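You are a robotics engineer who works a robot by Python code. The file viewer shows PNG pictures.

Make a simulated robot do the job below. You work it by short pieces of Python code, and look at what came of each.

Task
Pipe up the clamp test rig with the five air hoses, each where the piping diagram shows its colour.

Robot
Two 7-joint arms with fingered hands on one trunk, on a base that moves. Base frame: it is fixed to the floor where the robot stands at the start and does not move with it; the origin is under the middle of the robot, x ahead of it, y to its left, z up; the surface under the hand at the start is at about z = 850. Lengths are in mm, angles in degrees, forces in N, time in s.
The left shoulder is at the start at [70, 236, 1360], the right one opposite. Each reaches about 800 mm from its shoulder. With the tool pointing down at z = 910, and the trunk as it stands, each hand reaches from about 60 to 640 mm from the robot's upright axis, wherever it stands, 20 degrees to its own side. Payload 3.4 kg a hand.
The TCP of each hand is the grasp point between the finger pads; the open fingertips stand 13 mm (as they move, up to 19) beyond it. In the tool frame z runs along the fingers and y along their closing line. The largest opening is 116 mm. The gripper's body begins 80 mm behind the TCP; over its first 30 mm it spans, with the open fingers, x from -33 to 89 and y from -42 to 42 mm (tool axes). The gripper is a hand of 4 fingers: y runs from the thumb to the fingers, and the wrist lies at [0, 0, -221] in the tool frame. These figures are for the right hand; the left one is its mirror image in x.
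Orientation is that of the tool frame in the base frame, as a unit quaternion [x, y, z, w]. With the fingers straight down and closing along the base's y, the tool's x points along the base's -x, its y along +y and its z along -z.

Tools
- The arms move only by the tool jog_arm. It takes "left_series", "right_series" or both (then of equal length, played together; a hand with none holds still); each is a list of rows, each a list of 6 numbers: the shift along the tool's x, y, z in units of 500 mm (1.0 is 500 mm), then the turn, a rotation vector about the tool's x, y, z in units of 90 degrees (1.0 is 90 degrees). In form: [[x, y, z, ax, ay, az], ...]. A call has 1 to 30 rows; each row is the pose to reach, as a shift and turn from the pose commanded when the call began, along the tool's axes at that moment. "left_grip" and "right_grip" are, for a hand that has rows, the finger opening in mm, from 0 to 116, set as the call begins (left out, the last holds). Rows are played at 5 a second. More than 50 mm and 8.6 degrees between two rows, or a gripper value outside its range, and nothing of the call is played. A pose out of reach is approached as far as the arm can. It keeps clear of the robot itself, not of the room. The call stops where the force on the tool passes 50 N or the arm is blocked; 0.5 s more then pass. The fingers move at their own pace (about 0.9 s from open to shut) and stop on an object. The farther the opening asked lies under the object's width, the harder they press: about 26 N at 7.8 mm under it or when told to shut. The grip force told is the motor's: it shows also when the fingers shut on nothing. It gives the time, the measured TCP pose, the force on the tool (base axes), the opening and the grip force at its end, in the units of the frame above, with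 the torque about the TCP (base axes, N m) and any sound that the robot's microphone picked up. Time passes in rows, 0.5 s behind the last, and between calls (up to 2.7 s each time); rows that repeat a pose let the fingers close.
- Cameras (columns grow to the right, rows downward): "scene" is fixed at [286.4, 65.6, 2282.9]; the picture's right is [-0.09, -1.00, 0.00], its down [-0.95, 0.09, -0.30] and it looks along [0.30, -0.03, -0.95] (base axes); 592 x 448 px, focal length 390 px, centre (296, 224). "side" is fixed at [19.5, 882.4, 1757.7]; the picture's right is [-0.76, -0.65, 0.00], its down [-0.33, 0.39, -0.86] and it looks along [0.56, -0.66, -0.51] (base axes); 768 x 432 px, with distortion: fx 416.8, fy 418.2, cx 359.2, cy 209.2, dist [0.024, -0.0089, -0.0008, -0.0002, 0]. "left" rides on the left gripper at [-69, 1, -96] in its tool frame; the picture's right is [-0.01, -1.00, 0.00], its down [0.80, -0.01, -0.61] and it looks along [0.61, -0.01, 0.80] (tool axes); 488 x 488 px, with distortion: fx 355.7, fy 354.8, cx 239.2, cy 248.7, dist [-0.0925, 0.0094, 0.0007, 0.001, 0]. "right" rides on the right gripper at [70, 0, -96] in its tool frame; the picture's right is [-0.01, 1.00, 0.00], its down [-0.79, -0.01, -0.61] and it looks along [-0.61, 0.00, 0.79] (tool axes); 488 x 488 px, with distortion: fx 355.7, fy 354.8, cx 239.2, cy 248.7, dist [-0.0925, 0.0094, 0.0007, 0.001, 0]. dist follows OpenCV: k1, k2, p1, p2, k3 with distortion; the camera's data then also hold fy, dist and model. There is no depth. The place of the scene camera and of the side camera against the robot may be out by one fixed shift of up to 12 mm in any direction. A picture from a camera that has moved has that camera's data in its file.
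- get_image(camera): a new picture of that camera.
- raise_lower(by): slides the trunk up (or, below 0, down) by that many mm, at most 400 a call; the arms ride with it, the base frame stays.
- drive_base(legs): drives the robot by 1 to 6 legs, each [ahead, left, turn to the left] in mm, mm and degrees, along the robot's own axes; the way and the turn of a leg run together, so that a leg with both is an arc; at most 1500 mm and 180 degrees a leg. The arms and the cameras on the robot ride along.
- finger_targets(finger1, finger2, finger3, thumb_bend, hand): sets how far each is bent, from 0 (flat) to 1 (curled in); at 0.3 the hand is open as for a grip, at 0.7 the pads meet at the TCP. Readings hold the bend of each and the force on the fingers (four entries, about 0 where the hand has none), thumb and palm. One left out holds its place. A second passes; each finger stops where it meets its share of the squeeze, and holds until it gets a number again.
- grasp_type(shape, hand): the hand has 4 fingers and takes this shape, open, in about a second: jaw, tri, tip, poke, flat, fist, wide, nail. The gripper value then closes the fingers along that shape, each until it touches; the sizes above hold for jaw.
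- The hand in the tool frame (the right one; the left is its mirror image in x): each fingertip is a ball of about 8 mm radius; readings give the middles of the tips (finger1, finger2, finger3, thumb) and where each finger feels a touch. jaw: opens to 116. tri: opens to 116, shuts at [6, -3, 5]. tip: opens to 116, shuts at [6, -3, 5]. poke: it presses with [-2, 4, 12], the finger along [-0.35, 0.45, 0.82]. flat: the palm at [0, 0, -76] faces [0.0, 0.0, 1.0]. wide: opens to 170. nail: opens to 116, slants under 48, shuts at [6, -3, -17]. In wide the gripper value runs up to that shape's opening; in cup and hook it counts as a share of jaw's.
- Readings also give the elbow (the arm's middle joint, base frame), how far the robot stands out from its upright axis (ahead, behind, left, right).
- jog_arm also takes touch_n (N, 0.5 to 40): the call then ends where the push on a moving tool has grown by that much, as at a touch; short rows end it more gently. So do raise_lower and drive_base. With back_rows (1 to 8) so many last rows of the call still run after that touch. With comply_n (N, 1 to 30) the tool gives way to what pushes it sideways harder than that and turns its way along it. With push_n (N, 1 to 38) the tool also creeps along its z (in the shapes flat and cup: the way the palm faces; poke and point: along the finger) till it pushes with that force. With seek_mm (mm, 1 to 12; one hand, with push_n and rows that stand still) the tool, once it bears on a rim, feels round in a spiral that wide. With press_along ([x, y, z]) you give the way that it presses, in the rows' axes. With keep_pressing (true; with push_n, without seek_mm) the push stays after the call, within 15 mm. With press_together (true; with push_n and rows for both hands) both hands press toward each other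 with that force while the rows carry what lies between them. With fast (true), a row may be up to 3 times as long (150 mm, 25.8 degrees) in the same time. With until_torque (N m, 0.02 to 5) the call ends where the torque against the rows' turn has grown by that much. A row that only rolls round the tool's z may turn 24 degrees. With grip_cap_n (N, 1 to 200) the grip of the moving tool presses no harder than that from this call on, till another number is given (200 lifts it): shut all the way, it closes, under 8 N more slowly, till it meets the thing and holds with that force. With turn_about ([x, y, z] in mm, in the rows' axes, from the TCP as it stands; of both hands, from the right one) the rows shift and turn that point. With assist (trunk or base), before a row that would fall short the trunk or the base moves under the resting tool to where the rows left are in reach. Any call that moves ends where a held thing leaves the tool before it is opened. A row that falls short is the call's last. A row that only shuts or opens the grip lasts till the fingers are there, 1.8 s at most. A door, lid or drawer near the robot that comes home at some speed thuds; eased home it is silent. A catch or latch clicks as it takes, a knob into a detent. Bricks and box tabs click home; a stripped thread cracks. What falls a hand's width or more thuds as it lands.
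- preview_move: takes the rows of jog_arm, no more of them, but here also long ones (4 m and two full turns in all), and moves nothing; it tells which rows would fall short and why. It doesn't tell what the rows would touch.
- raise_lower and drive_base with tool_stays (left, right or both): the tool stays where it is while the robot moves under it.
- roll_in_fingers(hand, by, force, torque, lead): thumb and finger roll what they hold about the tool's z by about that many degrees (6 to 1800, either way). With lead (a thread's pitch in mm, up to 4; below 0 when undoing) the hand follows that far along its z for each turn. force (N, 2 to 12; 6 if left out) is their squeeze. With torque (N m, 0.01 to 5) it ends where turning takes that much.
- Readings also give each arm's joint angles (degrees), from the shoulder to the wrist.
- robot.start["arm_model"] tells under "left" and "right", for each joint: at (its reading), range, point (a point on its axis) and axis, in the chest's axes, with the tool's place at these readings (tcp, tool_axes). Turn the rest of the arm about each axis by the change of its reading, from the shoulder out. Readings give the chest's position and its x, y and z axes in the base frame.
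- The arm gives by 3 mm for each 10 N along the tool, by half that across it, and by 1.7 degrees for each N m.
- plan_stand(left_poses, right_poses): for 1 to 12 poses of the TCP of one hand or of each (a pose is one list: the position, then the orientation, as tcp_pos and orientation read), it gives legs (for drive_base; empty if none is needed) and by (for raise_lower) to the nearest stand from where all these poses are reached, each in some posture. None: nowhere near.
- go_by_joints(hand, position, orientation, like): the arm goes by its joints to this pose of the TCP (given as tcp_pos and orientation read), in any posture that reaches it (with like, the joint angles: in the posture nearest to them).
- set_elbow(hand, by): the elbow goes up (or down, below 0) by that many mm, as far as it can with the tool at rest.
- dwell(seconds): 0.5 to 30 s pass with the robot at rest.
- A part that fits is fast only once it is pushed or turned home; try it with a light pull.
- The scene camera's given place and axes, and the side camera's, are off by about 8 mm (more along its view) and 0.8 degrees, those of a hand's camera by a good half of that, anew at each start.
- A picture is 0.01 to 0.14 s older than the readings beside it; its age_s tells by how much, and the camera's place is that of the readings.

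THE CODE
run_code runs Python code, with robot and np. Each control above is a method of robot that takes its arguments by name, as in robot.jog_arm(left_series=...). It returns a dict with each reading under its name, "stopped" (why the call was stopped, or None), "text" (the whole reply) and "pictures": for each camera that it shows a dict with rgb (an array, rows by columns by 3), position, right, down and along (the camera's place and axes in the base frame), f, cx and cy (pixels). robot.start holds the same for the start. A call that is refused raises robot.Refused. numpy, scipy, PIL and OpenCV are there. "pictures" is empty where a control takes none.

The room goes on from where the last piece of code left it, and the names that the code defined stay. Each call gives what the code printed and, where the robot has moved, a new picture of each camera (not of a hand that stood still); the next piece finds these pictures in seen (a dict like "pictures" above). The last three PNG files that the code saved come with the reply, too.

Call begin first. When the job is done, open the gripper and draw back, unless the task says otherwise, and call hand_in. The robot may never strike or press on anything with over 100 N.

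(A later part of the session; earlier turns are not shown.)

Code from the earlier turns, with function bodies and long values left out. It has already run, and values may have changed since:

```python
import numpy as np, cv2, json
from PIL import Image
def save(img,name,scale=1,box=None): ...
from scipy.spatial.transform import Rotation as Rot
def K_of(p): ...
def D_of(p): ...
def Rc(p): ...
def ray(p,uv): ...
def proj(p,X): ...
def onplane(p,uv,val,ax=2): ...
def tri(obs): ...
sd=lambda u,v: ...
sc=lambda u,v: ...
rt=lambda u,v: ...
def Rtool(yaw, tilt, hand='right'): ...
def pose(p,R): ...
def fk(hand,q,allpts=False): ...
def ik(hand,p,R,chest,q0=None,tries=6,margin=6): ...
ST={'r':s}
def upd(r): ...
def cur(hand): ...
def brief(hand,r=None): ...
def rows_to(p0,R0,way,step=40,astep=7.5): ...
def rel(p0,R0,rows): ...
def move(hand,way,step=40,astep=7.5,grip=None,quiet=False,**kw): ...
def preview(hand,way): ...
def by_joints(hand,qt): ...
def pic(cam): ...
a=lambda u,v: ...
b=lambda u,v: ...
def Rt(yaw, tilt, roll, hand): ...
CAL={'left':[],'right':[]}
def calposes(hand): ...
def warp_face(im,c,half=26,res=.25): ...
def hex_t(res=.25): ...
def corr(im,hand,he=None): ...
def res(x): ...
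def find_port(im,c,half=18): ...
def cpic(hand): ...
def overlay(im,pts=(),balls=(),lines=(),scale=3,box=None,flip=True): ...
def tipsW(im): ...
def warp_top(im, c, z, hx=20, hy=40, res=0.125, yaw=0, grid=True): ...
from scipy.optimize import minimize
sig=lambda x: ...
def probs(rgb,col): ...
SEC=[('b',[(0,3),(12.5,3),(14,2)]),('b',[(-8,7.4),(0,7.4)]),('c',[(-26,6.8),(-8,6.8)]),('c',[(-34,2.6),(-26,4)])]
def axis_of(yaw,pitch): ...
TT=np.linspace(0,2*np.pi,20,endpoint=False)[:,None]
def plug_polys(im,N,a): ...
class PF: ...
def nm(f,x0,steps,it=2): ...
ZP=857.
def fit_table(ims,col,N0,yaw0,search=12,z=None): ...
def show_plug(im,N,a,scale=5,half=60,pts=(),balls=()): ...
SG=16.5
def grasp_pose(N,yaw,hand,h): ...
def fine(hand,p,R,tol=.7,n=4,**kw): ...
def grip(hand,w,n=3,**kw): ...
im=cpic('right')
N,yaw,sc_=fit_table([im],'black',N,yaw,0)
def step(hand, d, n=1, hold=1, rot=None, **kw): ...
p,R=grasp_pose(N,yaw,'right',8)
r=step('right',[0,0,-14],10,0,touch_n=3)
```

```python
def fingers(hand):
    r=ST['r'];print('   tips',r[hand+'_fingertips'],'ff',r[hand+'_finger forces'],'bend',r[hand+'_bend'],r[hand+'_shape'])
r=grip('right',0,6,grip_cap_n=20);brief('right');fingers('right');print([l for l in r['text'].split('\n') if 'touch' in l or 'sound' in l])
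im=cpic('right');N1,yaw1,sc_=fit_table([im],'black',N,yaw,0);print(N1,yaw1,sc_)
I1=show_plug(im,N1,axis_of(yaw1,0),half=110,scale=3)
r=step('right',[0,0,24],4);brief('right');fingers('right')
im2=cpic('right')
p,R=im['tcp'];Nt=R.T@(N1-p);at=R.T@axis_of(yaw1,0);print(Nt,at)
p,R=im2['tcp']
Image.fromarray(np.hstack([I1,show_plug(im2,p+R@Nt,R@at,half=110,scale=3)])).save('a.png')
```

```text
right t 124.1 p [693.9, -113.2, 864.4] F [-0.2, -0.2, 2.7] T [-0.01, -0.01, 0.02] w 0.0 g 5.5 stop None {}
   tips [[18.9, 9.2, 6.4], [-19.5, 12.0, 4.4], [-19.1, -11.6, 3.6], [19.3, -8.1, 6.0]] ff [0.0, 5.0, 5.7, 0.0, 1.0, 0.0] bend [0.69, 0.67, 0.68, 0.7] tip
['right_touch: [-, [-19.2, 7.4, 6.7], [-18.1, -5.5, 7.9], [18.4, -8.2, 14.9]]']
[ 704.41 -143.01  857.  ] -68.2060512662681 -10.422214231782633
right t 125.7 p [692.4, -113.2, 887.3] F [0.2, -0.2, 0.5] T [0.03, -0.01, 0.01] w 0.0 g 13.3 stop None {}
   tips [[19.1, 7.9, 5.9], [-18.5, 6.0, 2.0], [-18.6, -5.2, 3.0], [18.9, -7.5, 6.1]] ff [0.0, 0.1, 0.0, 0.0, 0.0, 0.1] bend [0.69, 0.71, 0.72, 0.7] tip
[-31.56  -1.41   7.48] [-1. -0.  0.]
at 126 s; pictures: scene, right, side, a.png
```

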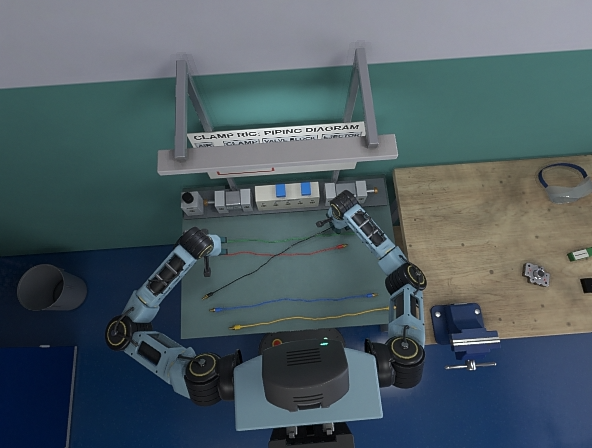

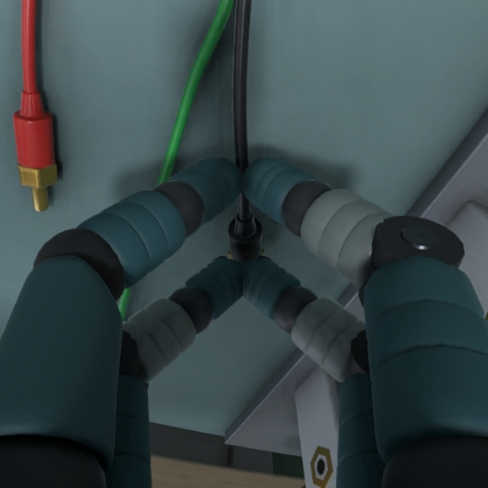

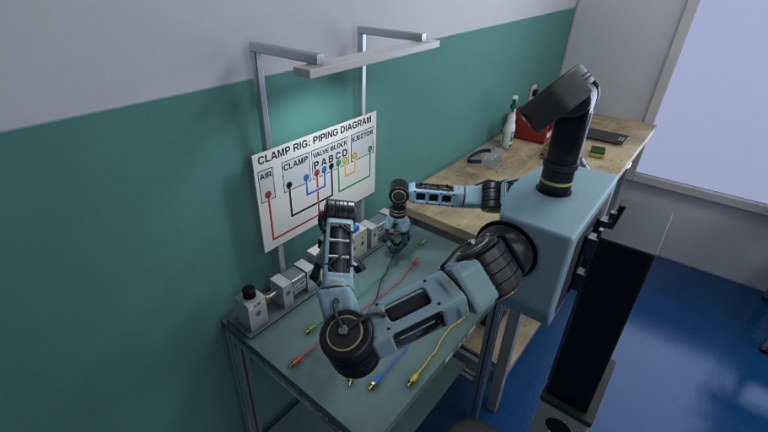

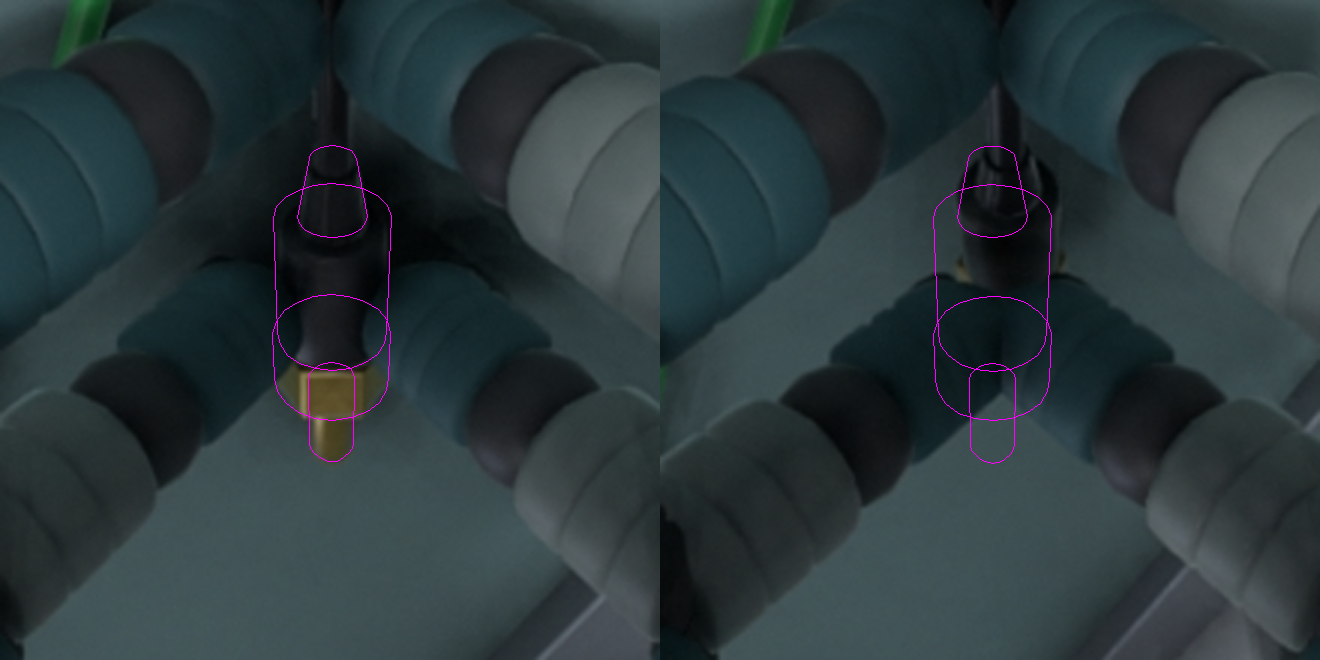

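```python
grip('right',24);r=step('right',[-30,0,50],3)
r=upd(robot.grasp_type(shape='nail',hand='right'));fingers('right');print(r['right_width'])
ims=[]
for w in (48,24,12,0):
    grip('right',w,5);print(w,ST['r']['right_width']);fingers('right');ims.append(cpic('right'))
Image.fromarray(np.hstack([overlay(i,balls=[(t,8) for t in tipsW(i)],scale=1) for i in ims[1:]])).save('a.png')
```

```text
tips [[19.5, 63.6, 5.1], [-18.9, 64.2, 6.1], [-19.1, -64.1, 5.0], [18.7, -65.1, 4.4]] ff [0.0, 0.0, 0.0, 0.0, 0.1, 0.0] bend [0.31, 0.31, 0.31, 0.3] nail
115.5
48 47.7
   tips [[19.4, 29.3, -13.4], [-19.2, 29.0, -12.7], [-18.9, -27.9, -13.3], [19.1, -28.1, -13.8]] ff [0.0, 0.0, 0.0, 0.0, 0.1, 0.1] bend [0.58, 0.58, 0.58, 0.48] nail
24 24.0
   tips [[19.0, 19.8, -17.2], [-19.4, 20.2, -18.2], [-18.8, -19.8, -17.5], [19.3, -20.5, -16.9]] ff [0.0, 0.1, 0.0, 0.0, 0.1, 0.0] bend [0.67, 0.66, 0.67, 0.48] nail
12 11.8
   tips [[20.0, 13.6, -18.4], [-19.1, 14.7, -18.0], [-19.2, -13.4, -18.1], [18.7, -12.3, -17.5]] ff [0.0, 0.0, 0.1, 0.0, 0.0, 0.1] bend [0.72, 0.72, 0.72, 0.48] nail
0 0.0
   tips [[19.1, 4.9, -17.5], [-18.8, 5.1, -18.5], [-19.6, -5.2, -18.3], [19.1, -5.3, -18.9]] ff [0.0, 0.0, 0.1, 0.0, 0.0, 0.0] bend [0.77, 0.77, 0.77, 0.56] nail
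at 136 s; pictures: scene, right, side, a.png
```

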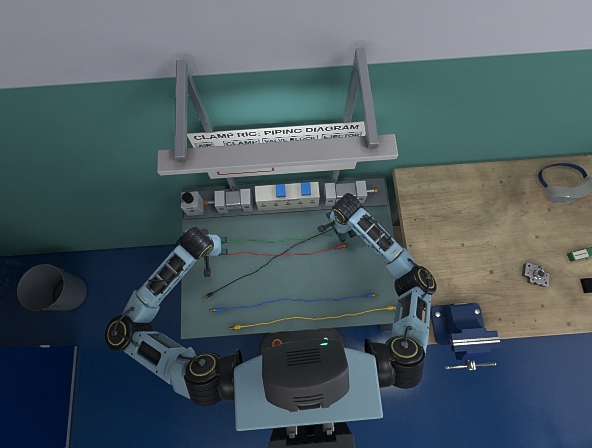

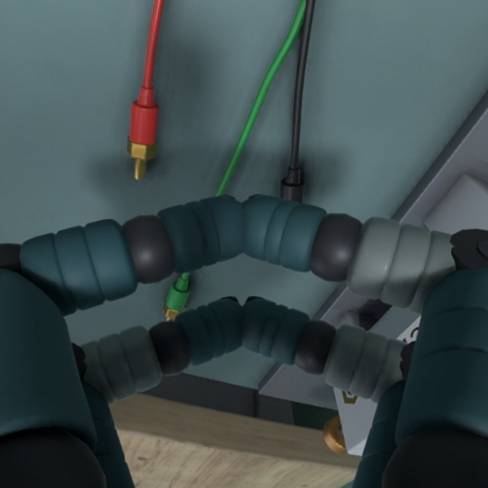

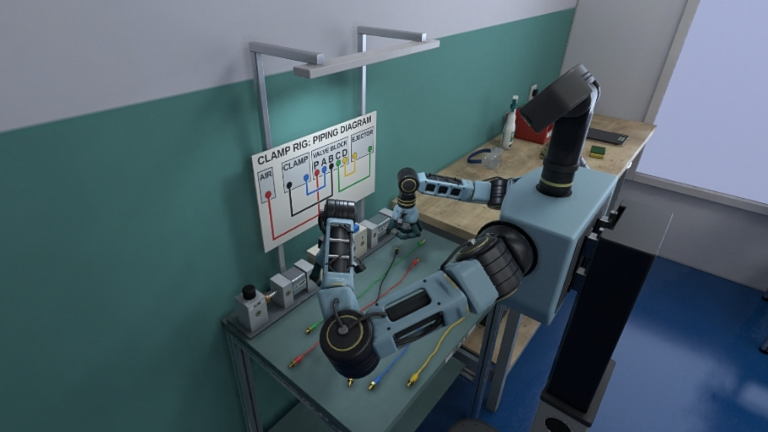

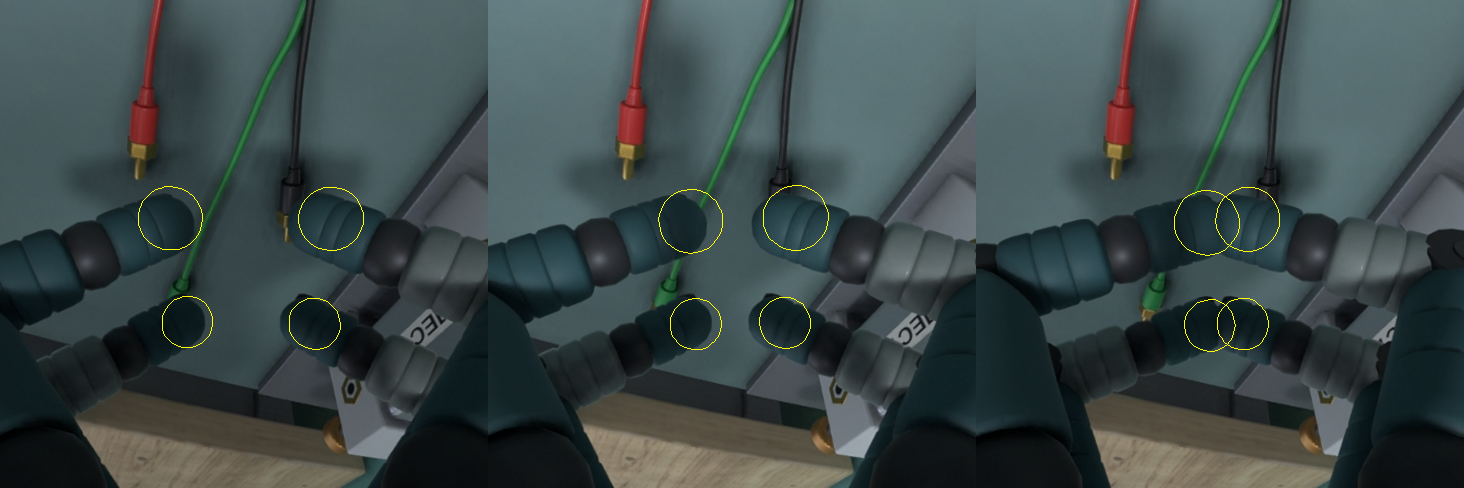

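```python
print(np.array([i['tcp'][1].T@(corr(i,'right')['position']-i['tcp'][0]) for i in CAL['right']]).std(0), [i['tcp'][1].T@(i['position']-i['tcp'][0]) for i in ims[:2]])
r=upd(robot.grasp_type(shape='tip',hand='right'));grip('right',24,5)
r=upd(robot.finger_targets(finger1=.655,thumb_bend=.655,hand='right'))
def FW(hand): return -1 if hand=='right' else 1   # tool x sign of the front pair
def grasp_pose(N,yaw,hand,h,tilt=-3):
    R=Rtool(yaw,tilt,hand);c=np.r_[(N-axis_of(yaw,0)*SG)[:2],850.5+8+h]
    return c-R@np.array([19*FW(hand),0,5]),R
p,R=grasp_pose(N1,yaw1,'right',30);move('right',[(p,R)])
im=cpic('right');N,yaw,sc_=fit_table([im],'black',N1,yaw1,4);print(N,yaw,sc_)
I1=show_plug(im,N,axis_of(yaw,0),half=110,scale=3)
p,R=grasp_pose(N,yaw,'right',8);move('right',[(p,R)],step=12)
r=step('right',[0,0,-14],10,0,touch_n=3);brief('right')
im=cpic('right');print(cur('right')[0]-grasp_pose(N,yaw,'right',0)[0])
Image.fromarray(np.hstack([I1,show_plug(im,N,axis_of(yaw,0),half=110,scale=3)])).save('a.png')
```

```text
[1.15 0.74 1.1 ] [array([ 66.85,  -3.14, -92.69]), array([ 66.85,  -3.14, -92.69])]
right t 141.7 p [689.6, -109.3, 896.8] F [-0.7, -0.3, -0.1] T [0.0, -0.01, -0.01] w 15.8 g 0.1 stop None {}
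   err [-1.73  1.01  2.31] 0.2 q [47.9, 22.9, -49.7, 71.5, 50.6, -93.2, 11.4]
[ 703.1  -144.55  857.  ] -67.27760544200723 226.65486536772798
right t 143.0 p [689.4, -112.6, 872.5] F [-0.2, 0.4, 0.1] T [0.0, 0.02, -0.03] w 15.8 g 0.1 stop None {}
   err [-0.1  -0.53  0.01] 0.5 q [46.5, 22.4, -50.5, 68.5, 49.5, -89.5, 9.0]
right t 144.9 p [690.1, -112.8, 865.5] F [0.4, 0.8, 0.0] T [-0.04, 0.04, -0.03] w 15.8 g 0.6 stop stopped in row 7 (right hand): the force on the tool changed by as much as was asked; the commanded pose now lies on the row's line, as far along as the tool got {}
[ 0.6  -0.73  1.01]
at 145 s; pictures: scene, right, side, a.png
```

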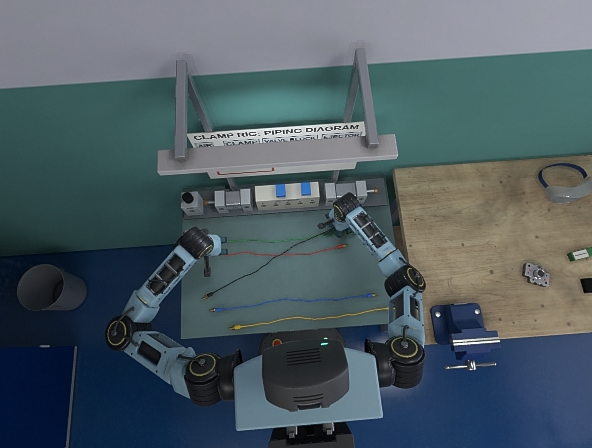

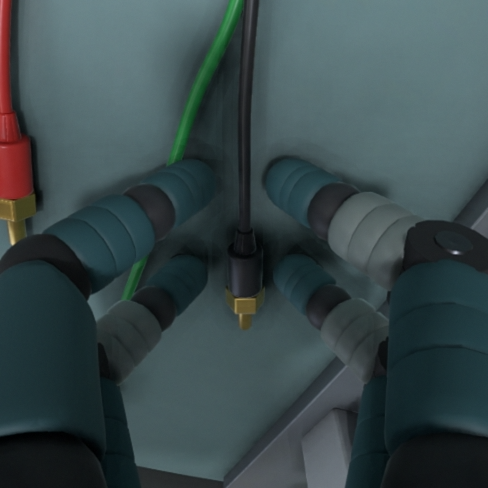

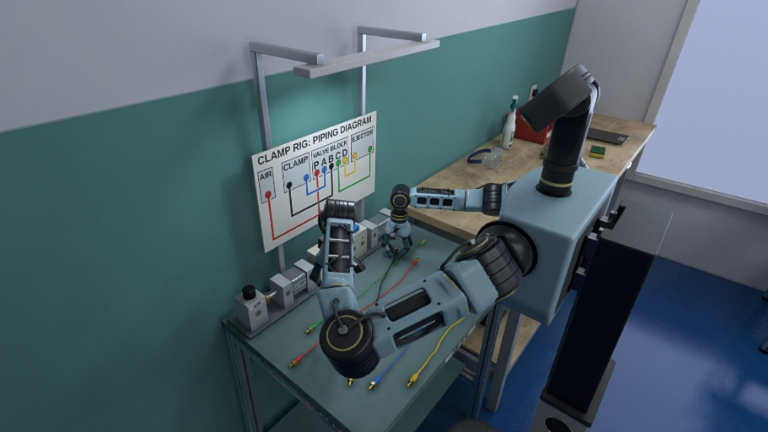

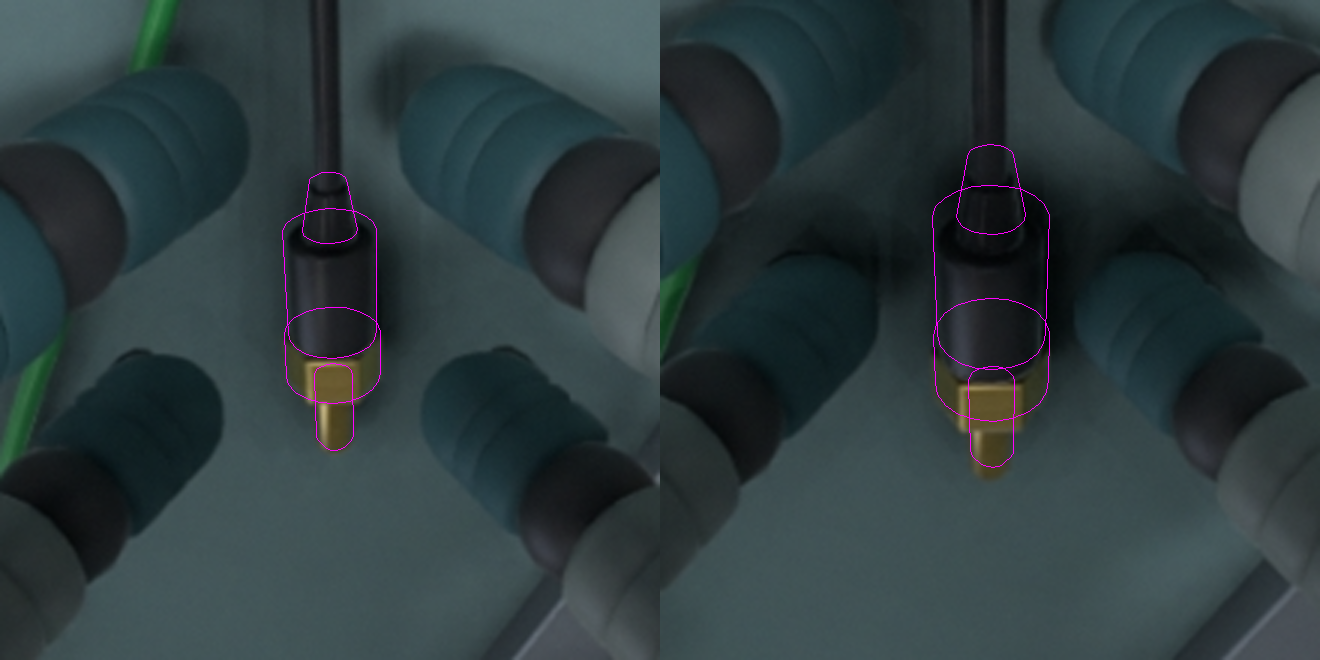

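```python
def touches(hand): print('   touch',ST['r'].get(hand+'_touch'))
r=upd(robot.jog_arm(right_series=[[0]*6]*5,push_n=5));brief('right');fingers('right');touches('right')
r=upd(robot.jog_arm(right_series=[[0]*6]*6,right_grip=0,push_n=5,grip_cap_n=20));brief('right');fingers('right');touches('right')
im=cpic('right')
r=step('right',[0,0,10],4,2);brief('right');fingers('right');touches('right')
im2=cpic('right')
save(np.hstack([im['rgb'][140:360,130:350],im2['rgb'][140:360,130:350]]),'a.png',3)
```

```text
right t 146.2 p [690.7, -112.7, 864.3] F [-0.4, -0.8, 4.4] T [-0.12, -0.01, 0.02] w 15.8 g 1.9 stop None {}
   tips [[18.7, 14.4, 3.9], [-19.2, 20.1, 4.6], [-19.3, -20.2, 4.7], [18.9, -14.6, 4.4]] ff [0.0, 1.1, 3.5, 0.1, 0.0, 0.0] bend [0.65, 0.62, 0.62, 0.65] fingers
   touch [None, [-22.7, 21.0, 14.2], [-22.0, -21.5, 14.3], None]
right t 148.2 p [691.9, -110.9, 864.7] F [1.5, 0.4, 4.0] T [-0.06, -0.05, 0.01] w 0.0 g 20.1 stop None {}
   tips [[18.6, 7.1, 5.4], [-19.0, 11.1, 4.8], [-19.3, -10.8, 4.7], [19.2, -3.5, 5.3]] ff [0.0, 20.4, 18.5, 0.0, 0.1, 0.1] bend [0.7, 0.68, 0.68, 0.7] tip
   touch [None, [-18.4, 5.8, 6.1], [-18.2, -7.2, 4.7], None]
right t 150.0 p [690.3, -112.8, 873.4] F [0.4, 0.2, -0.3] T [0.02, 0.02, 0.02] w 0.0 g 14.8 stop None {}
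   tips [[18.6, 7.1, 5.4], [-18.8, 9.2, 4.5], [-19.6, -12.0, 4.6], [19.2, -3.5, 5.3]] ff [0.0, 11.5, 11.5, 0.0, 0.0, 0.1] bend [0.7, 0.68, 0.68, 0.7] tip
   touch [None, [-18.9, 5.8, 7.2], [-18.8, -6.6, 7.1], None]
at 150 s; pictures: scene, right, side, a.png
```

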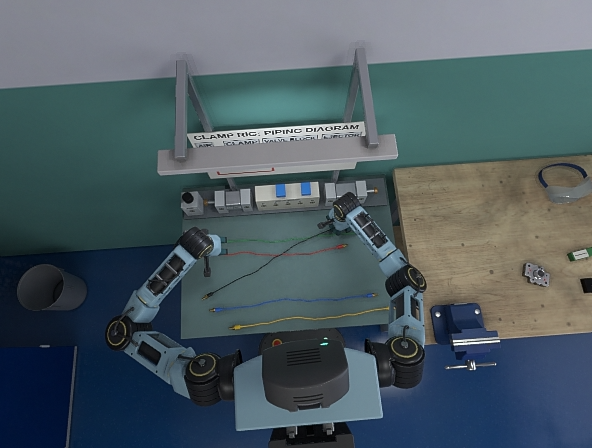

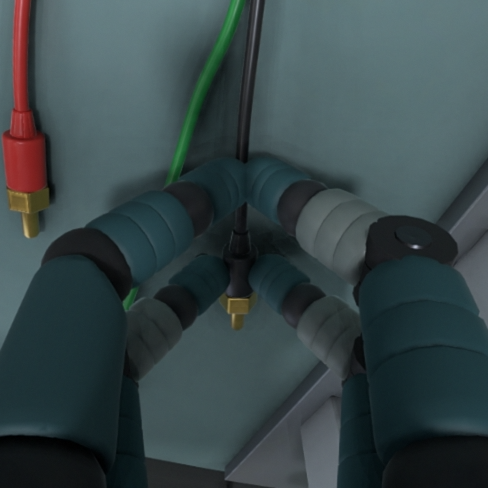

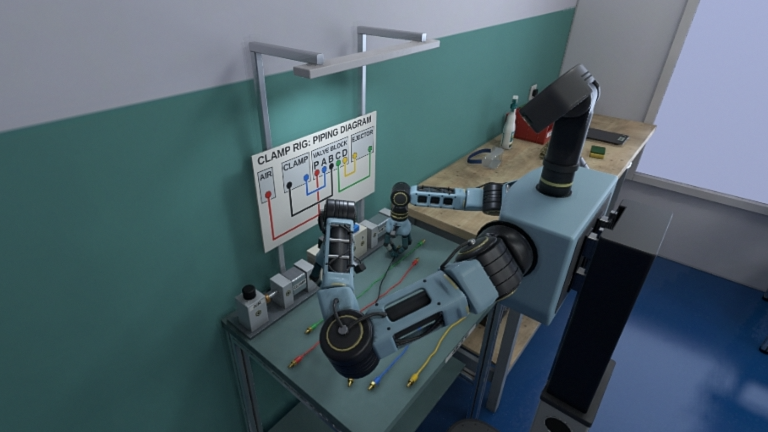

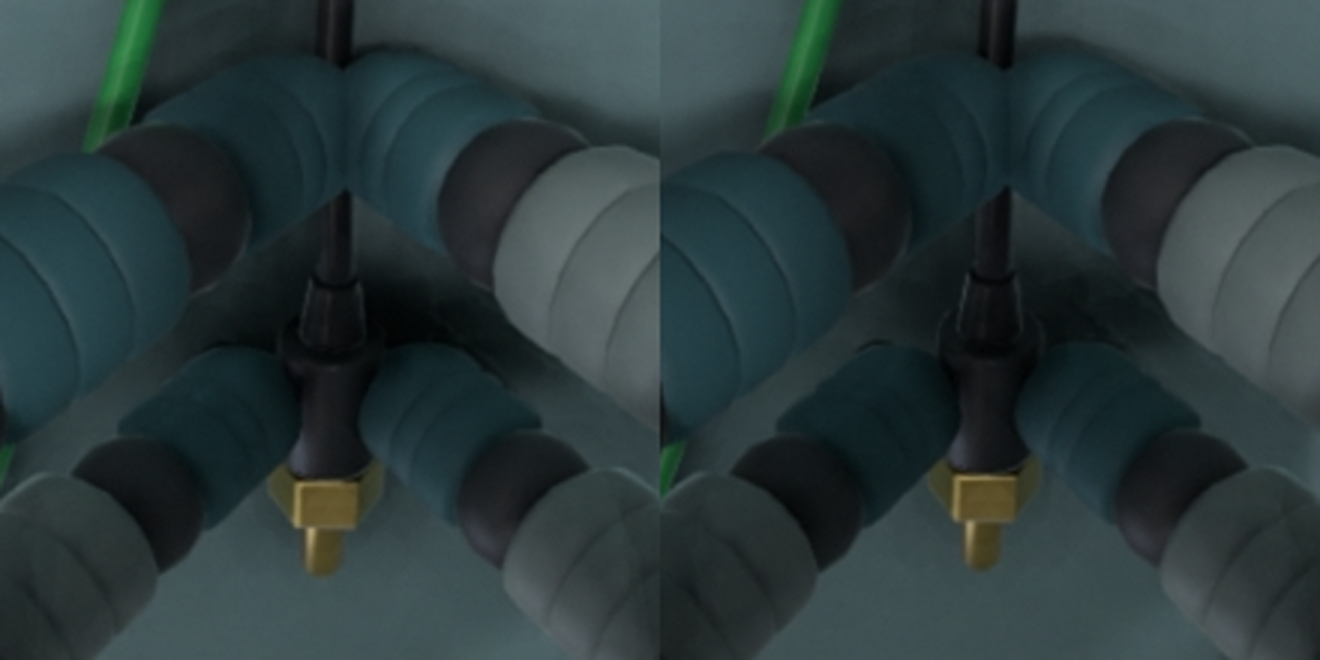

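```python
CT={}
for h in('left','right'):
    CT[h]=(np.mean([i['tcp'][1].T@(corr(i,h)['position']-i['tcp'][0]) for i in CAL[h]],axis=0),
           Rot.from_matrix([i['tcp'][1].T@Rc(corr(i,h)) for i in CAL[h]]).mean().as_matrix());print(h,CT[h][0])
def toolcam(im):
    t,R=CT[im['hand']];return {**im,'position':t,'right':R[:,0],'down':R[:,1],'along':R[:,2]}
upd(robot.dwell(seconds=3));brief('right');fingers('right');touches('right')
r=step('right',[-15,0,50],6,1);brief('right');fingers('right');touches('right')
im3=cpic('right')
save(np.hstack([im2['rgb'][140:360,130:350],im3['rgb'][140:360,130:350]]),'a.png',3)
```

```text
left [ -75.03    4.85 -101.39]
right [ 67.78  -1.23 -92.84]
right t 153.0 p [690.3, -112.7, 873.3] F [-0.7, 0.8, -0.9] T [0.0, -0.01, 0.04] w 0.0 g 4.8 stop None {}
   tips [[18.7, 8.7, 6.3], [-18.8, 10.7, 4.5], [-19.6, -12.0, 4.6], [19.2, -3.5, 5.3]] ff [0.1, 5.5, 5.3, 0.0, 0.0, 0.0] bend [0.7, 0.68, 0.67, 0.7] tip
   touch [None, [-19.0, 5.5, 6.9], [-18.4, -7.6, 7.3], None]
right t 155.0 p [674.5, -112.5, 922.7] F [-0.3, -1.0, 0.2] T [0.0, -0.01, -0.04] w 0.0 g 14.2 stop None {}
   tips [[18.7, 8.7, 6.3], [-19.2, 4.7, 3.4], [-19.4, -5.9, 2.7], [19.2, -3.5, 5.3]] ff [0.0, 0.1, 0.0, 0.0, 0.0, 0.0] bend [0.7, 0.72, 0.71, 0.7] tip
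   touch [None, [-19.0, 5.5, 6.9], [-18.4, -7.6, 7.3], None]
at 155 s; pictures: scene, right, side, a.png
```

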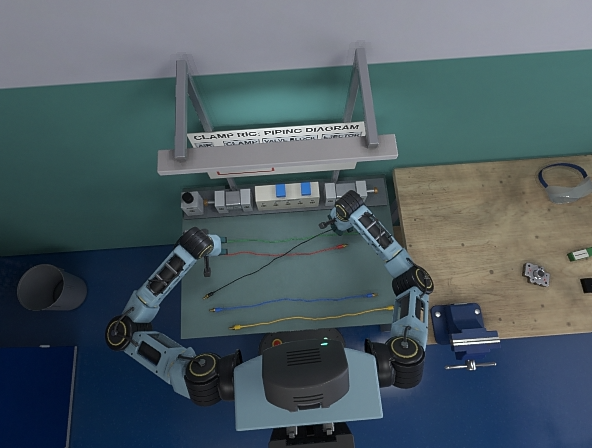

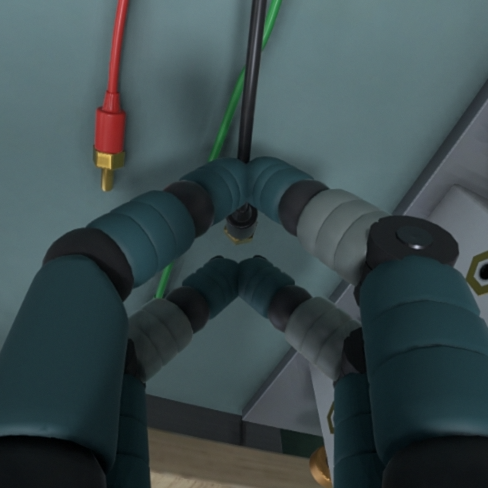

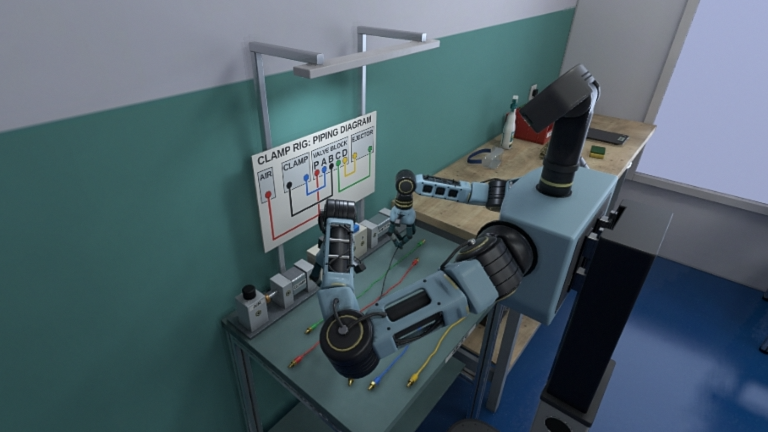

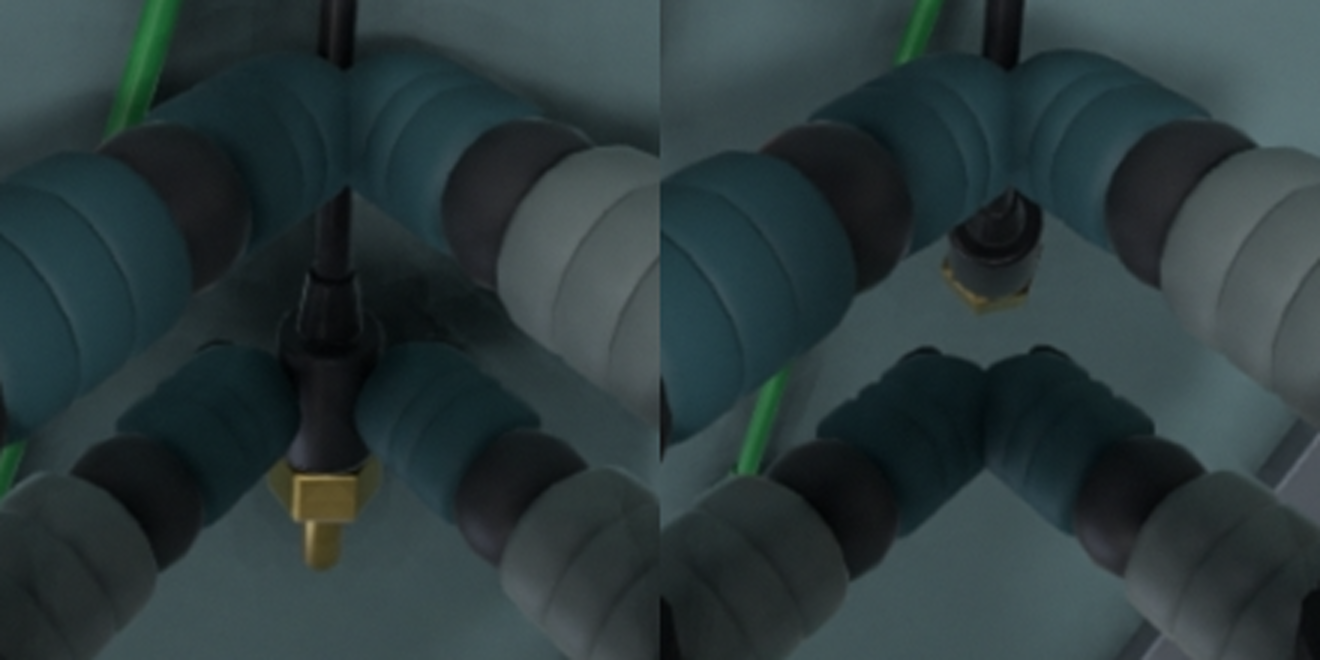

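```python
r=move('right',[([640,-110,945],Rtool(-72,0)),([560,-118,945],Rtool(-82,0)),([500,-130,925],Rtool(-88,0))],step=15,astep=3)
fingers('right');touches('right')
im=cpic('right')
r=move('right',[([497,-140,880],Rtool(-88,0))],step=8)
im2=cpic('right')
save(np.hstack([im['rgb'],im2['rgb']]),'a.png',1.3)
```

```text
right t 158.6 p [502.6, -131.1, 925.1] F [0.0, 0.0, 0.5] T [-0.02, 0.0, -0.04] w 0.0 g 20.2 stop None {}
   err [ 2.6 -1.1  0.1] 0.3 q [24.4, 48.1, -45.9, 126.0, 51.5, -101.1, 55.0]
   tips [[18.7, 7.5, 5.4], [-19.0, 4.3, 2.7], [-19.4, -5.9, 2.7], [19.2, -3.5, 5.3]] ff [0.0, 0.1, 0.0, 0.0, 0.1, 0.1] bend [0.7, 0.72, 0.71, 0.7] tip
   touch [None, [-19.0, 5.5, 6.9], [-18.4, -7.6, 7.3], None]
right t 160.5 p [496.1, -140.7, 880.3] F [-0.5, 0.1, 0.3] T [0.0, 0.02, 0.0] w 0.0 g 20.3 stop None {}
   err [-0.9 -0.7  0.3] 0.3 q [19.8, 49.6, -48.2, 122.4, 47.0, -93.7, 52.6]
at 161 s; pictures: scene, right, side, a.png
```

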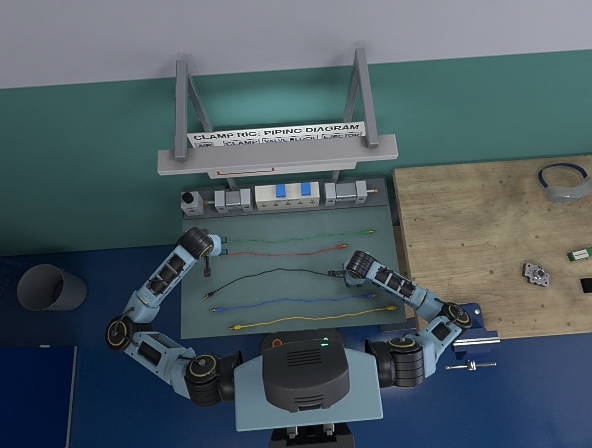

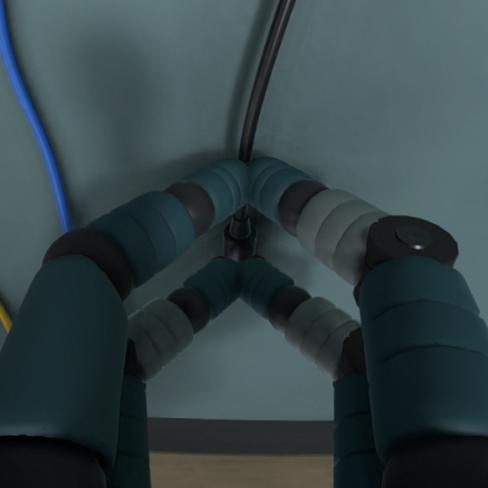

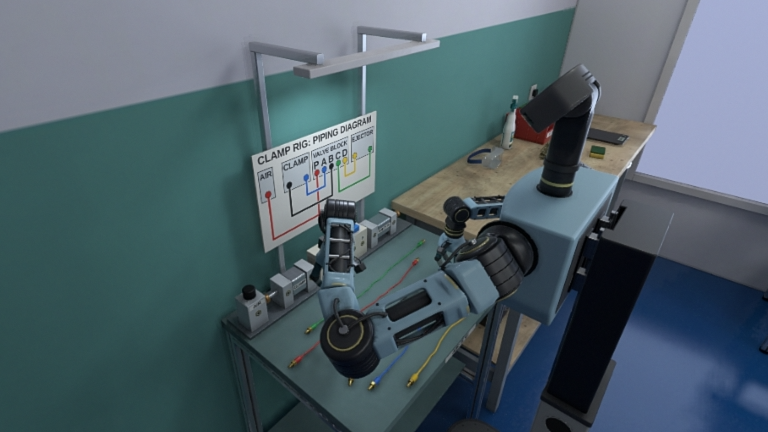

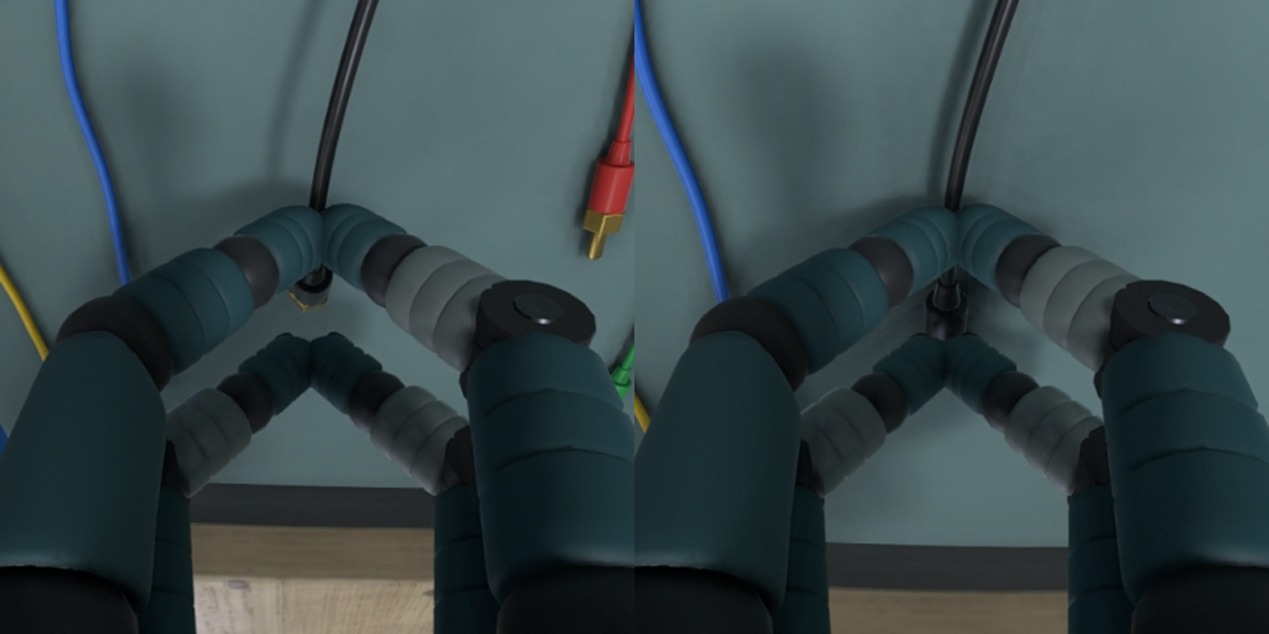

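```python
step('right',[0,0,-8],2);grip('right',26,4);step('right',[0,0,45],3)
im=cpic('right');N,yaw,sc_=fit_table([im],'black',[497,-172],-90,12);print(N,yaw,sc_)
I1=show_plug(im,N,axis_of(yaw,0),half=110,scale=3)
r=upd(robot.grasp_type(shape='nail',hand='right'));grip('right',26,5);fingers('right')
ZT=-17.5
def grasp_pose(N,yaw,hand,h,tilt=0,zt=ZT):
    R=Rtool(yaw,tilt,hand);c=np.r_[(N-axis_of(yaw,0)*SG)[:2],850.5+9.5+h]
    return c-R@np.array([19*FW(hand),0,zt]),R
p,R=grasp_pose(N,yaw,'right',14);move('right',[(p,R)],step=20)
im=cpic('right')
Image.fromarray(np.hstack([I1,show_plug(im,N,axis_of(yaw,0),half=110,scale=3)])).save('a.png')
```

```text
[ 491.72 -175.07  857.  ] -91.00867647544447 162.04770695448588
   tips [[19.2, 21.1, -17.1], [-19.2, 21.5, -17.4], [-19.0, -21.3, -17.1], [18.9, -21.2, -17.2]] ff [0.0, 0.0, 0.1, 0.2, 0.0, 0.1] bend [0.65, 0.65, 0.65, 0.48] nail
right t 169.3 p [491.1, -140.0, 857.4] F [0.8, -0.7, -0.1] T [-0.03, -0.01, 0.01] w 26.0 g 0.1 stop None {}
   err [-1.25 -0.42  0.9 ] 0.5 q [17.3, 48.5, -49.0, 119.8, 43.9, -90.9, 55.1]
at 169 s; pictures: scene, right, side, a.png
```

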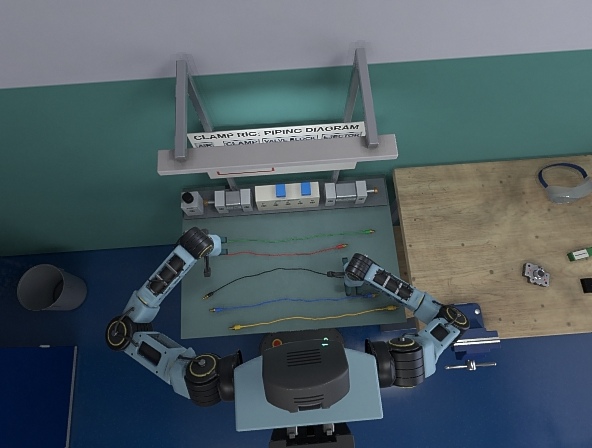

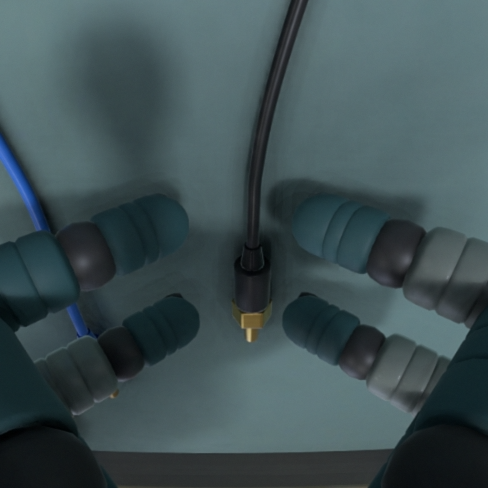

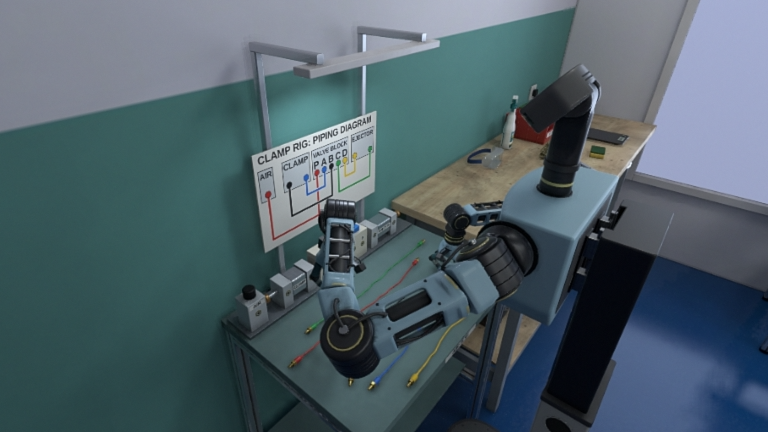

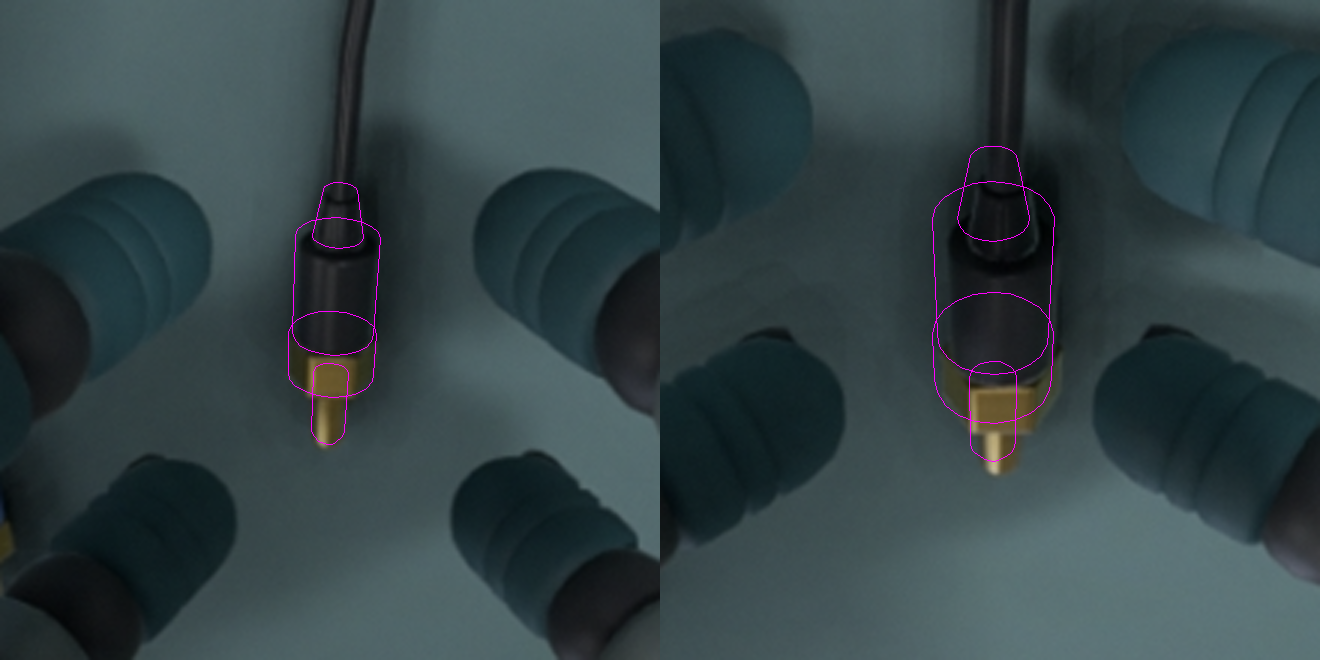

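```python
def cpic(hand):
    im=corr(pic(hand),hand);p,R=cur(hand);t,Rr=CT[hand]
    R2=Rc(im)@Rr.T;Rm=Rot.from_matrix([R,R2]).mean().as_matrix();pm=(p+im['position']-Rm@t)/2
    Rcam=Rm@Rr;im.update(position=pm+Rm@t,right=Rcam[:,0],down=Rcam[:,1],along=Rcam[:,2],tcp=(pm,Rm),hand=hand,tips=np.array(ST['r'][hand+'_fingertips']))
    return im
im=cpic('right');print(proj(toolcam(im),[[-19,0,-17],[19,0,-17]]))
N,yaw,sc_=fit_table([im],'black',N,yaw,4);print(N,yaw,sc_)
I1=show_plug(im,N,axis_of(yaw,0),half=110,scale=3)
p,R=grasp_pose(N,yaw,'right',6);d=p-im['tcp'][0];print(d)
step('right',d,2)
r=step('right',[0,0,-12],10,0,touch_n=3);brief('right')
r=upd(robot.jog_arm(right_series=[[0]*6]*4,push_n=3));brief('right');fingers('right');touches('right')
im=cpic('right');I2=show_plug(im,N,axis_of(yaw,0),half=110,scale=3)
r=upd(robot.jog_arm(right_series=[[0]*6]*8,right_grip=0,push_n=3,grip_cap_n=8));brief('right');fingers('right');touches('right')
im=cpic('right');I3=show_plug(im,N,axis_of(yaw,0),half=110,scale=3)
Image.fromarray(np.hstack([I1,I2,I3])).save('a.png')
```

```text
[[244.25 320.69]
 [244.34 220.22]]
[ 492.98 -176.    857.  ] -91.07280026328962 59.82110438489175
[ 2.79  0.82 -8.74]
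right t 172.4 p [494.8, -138.6, 842.9] F [-0.3, -0.6, 0.8] T [0.02, 0.01, 0.02] w 26.2 g 0.1 stop stopped in row 9 (right hand): the force on the tool changed by as much as was asked; the commanded pose now lies on the row's line, as far along as the tool got {}
right t 173.5 p [495.3, -138.9, 842.8] F [0.4, -1.3, 4.1] T [-0.01, 0.04, 0.02] w 26.6 g 0.0 stop None {}
   tips [[19.4, 20.6, -18.2], [-19.2, 21.1, -17.8], [-19.0, -21.3, -17.1], [19.2, -21.1, -18.1]] ff [0.6, 0.6, 1.2, 0.1, 1.3, 0.1] bend [0.65, 0.65, 0.66, 0.48] nail
   touch [[18.8, 19.9, -7.9], [-18.8, 19.6, -8.1], [-17.9, -18.7, -7.4], [21.9, -18.6, -8.1]]
right t 175.5 p [494.8, -138.6, 842.5] F [-0.8, 0.9, 2.4] T [0.0, 0.02, 0.02] w 0.3 g 8.7 stop None {}
   tips [[19.5, 7.9, -17.9], [-19.2, 11.7, -17.7], [-18.8, -10.4, -18.5], [19.5, -5.3, -17.5]] ff [0.1, 7.2, 6.9, 0.0, 0.0, 0.0] bend [0.75, 0.73, 0.73, 0.56] nail
   touch [None, [-17.4, 5.8, -16.8], [-19.2, -6.6, -17.3], None]
at 176 s; pictures: scene, right, side, a.png
```

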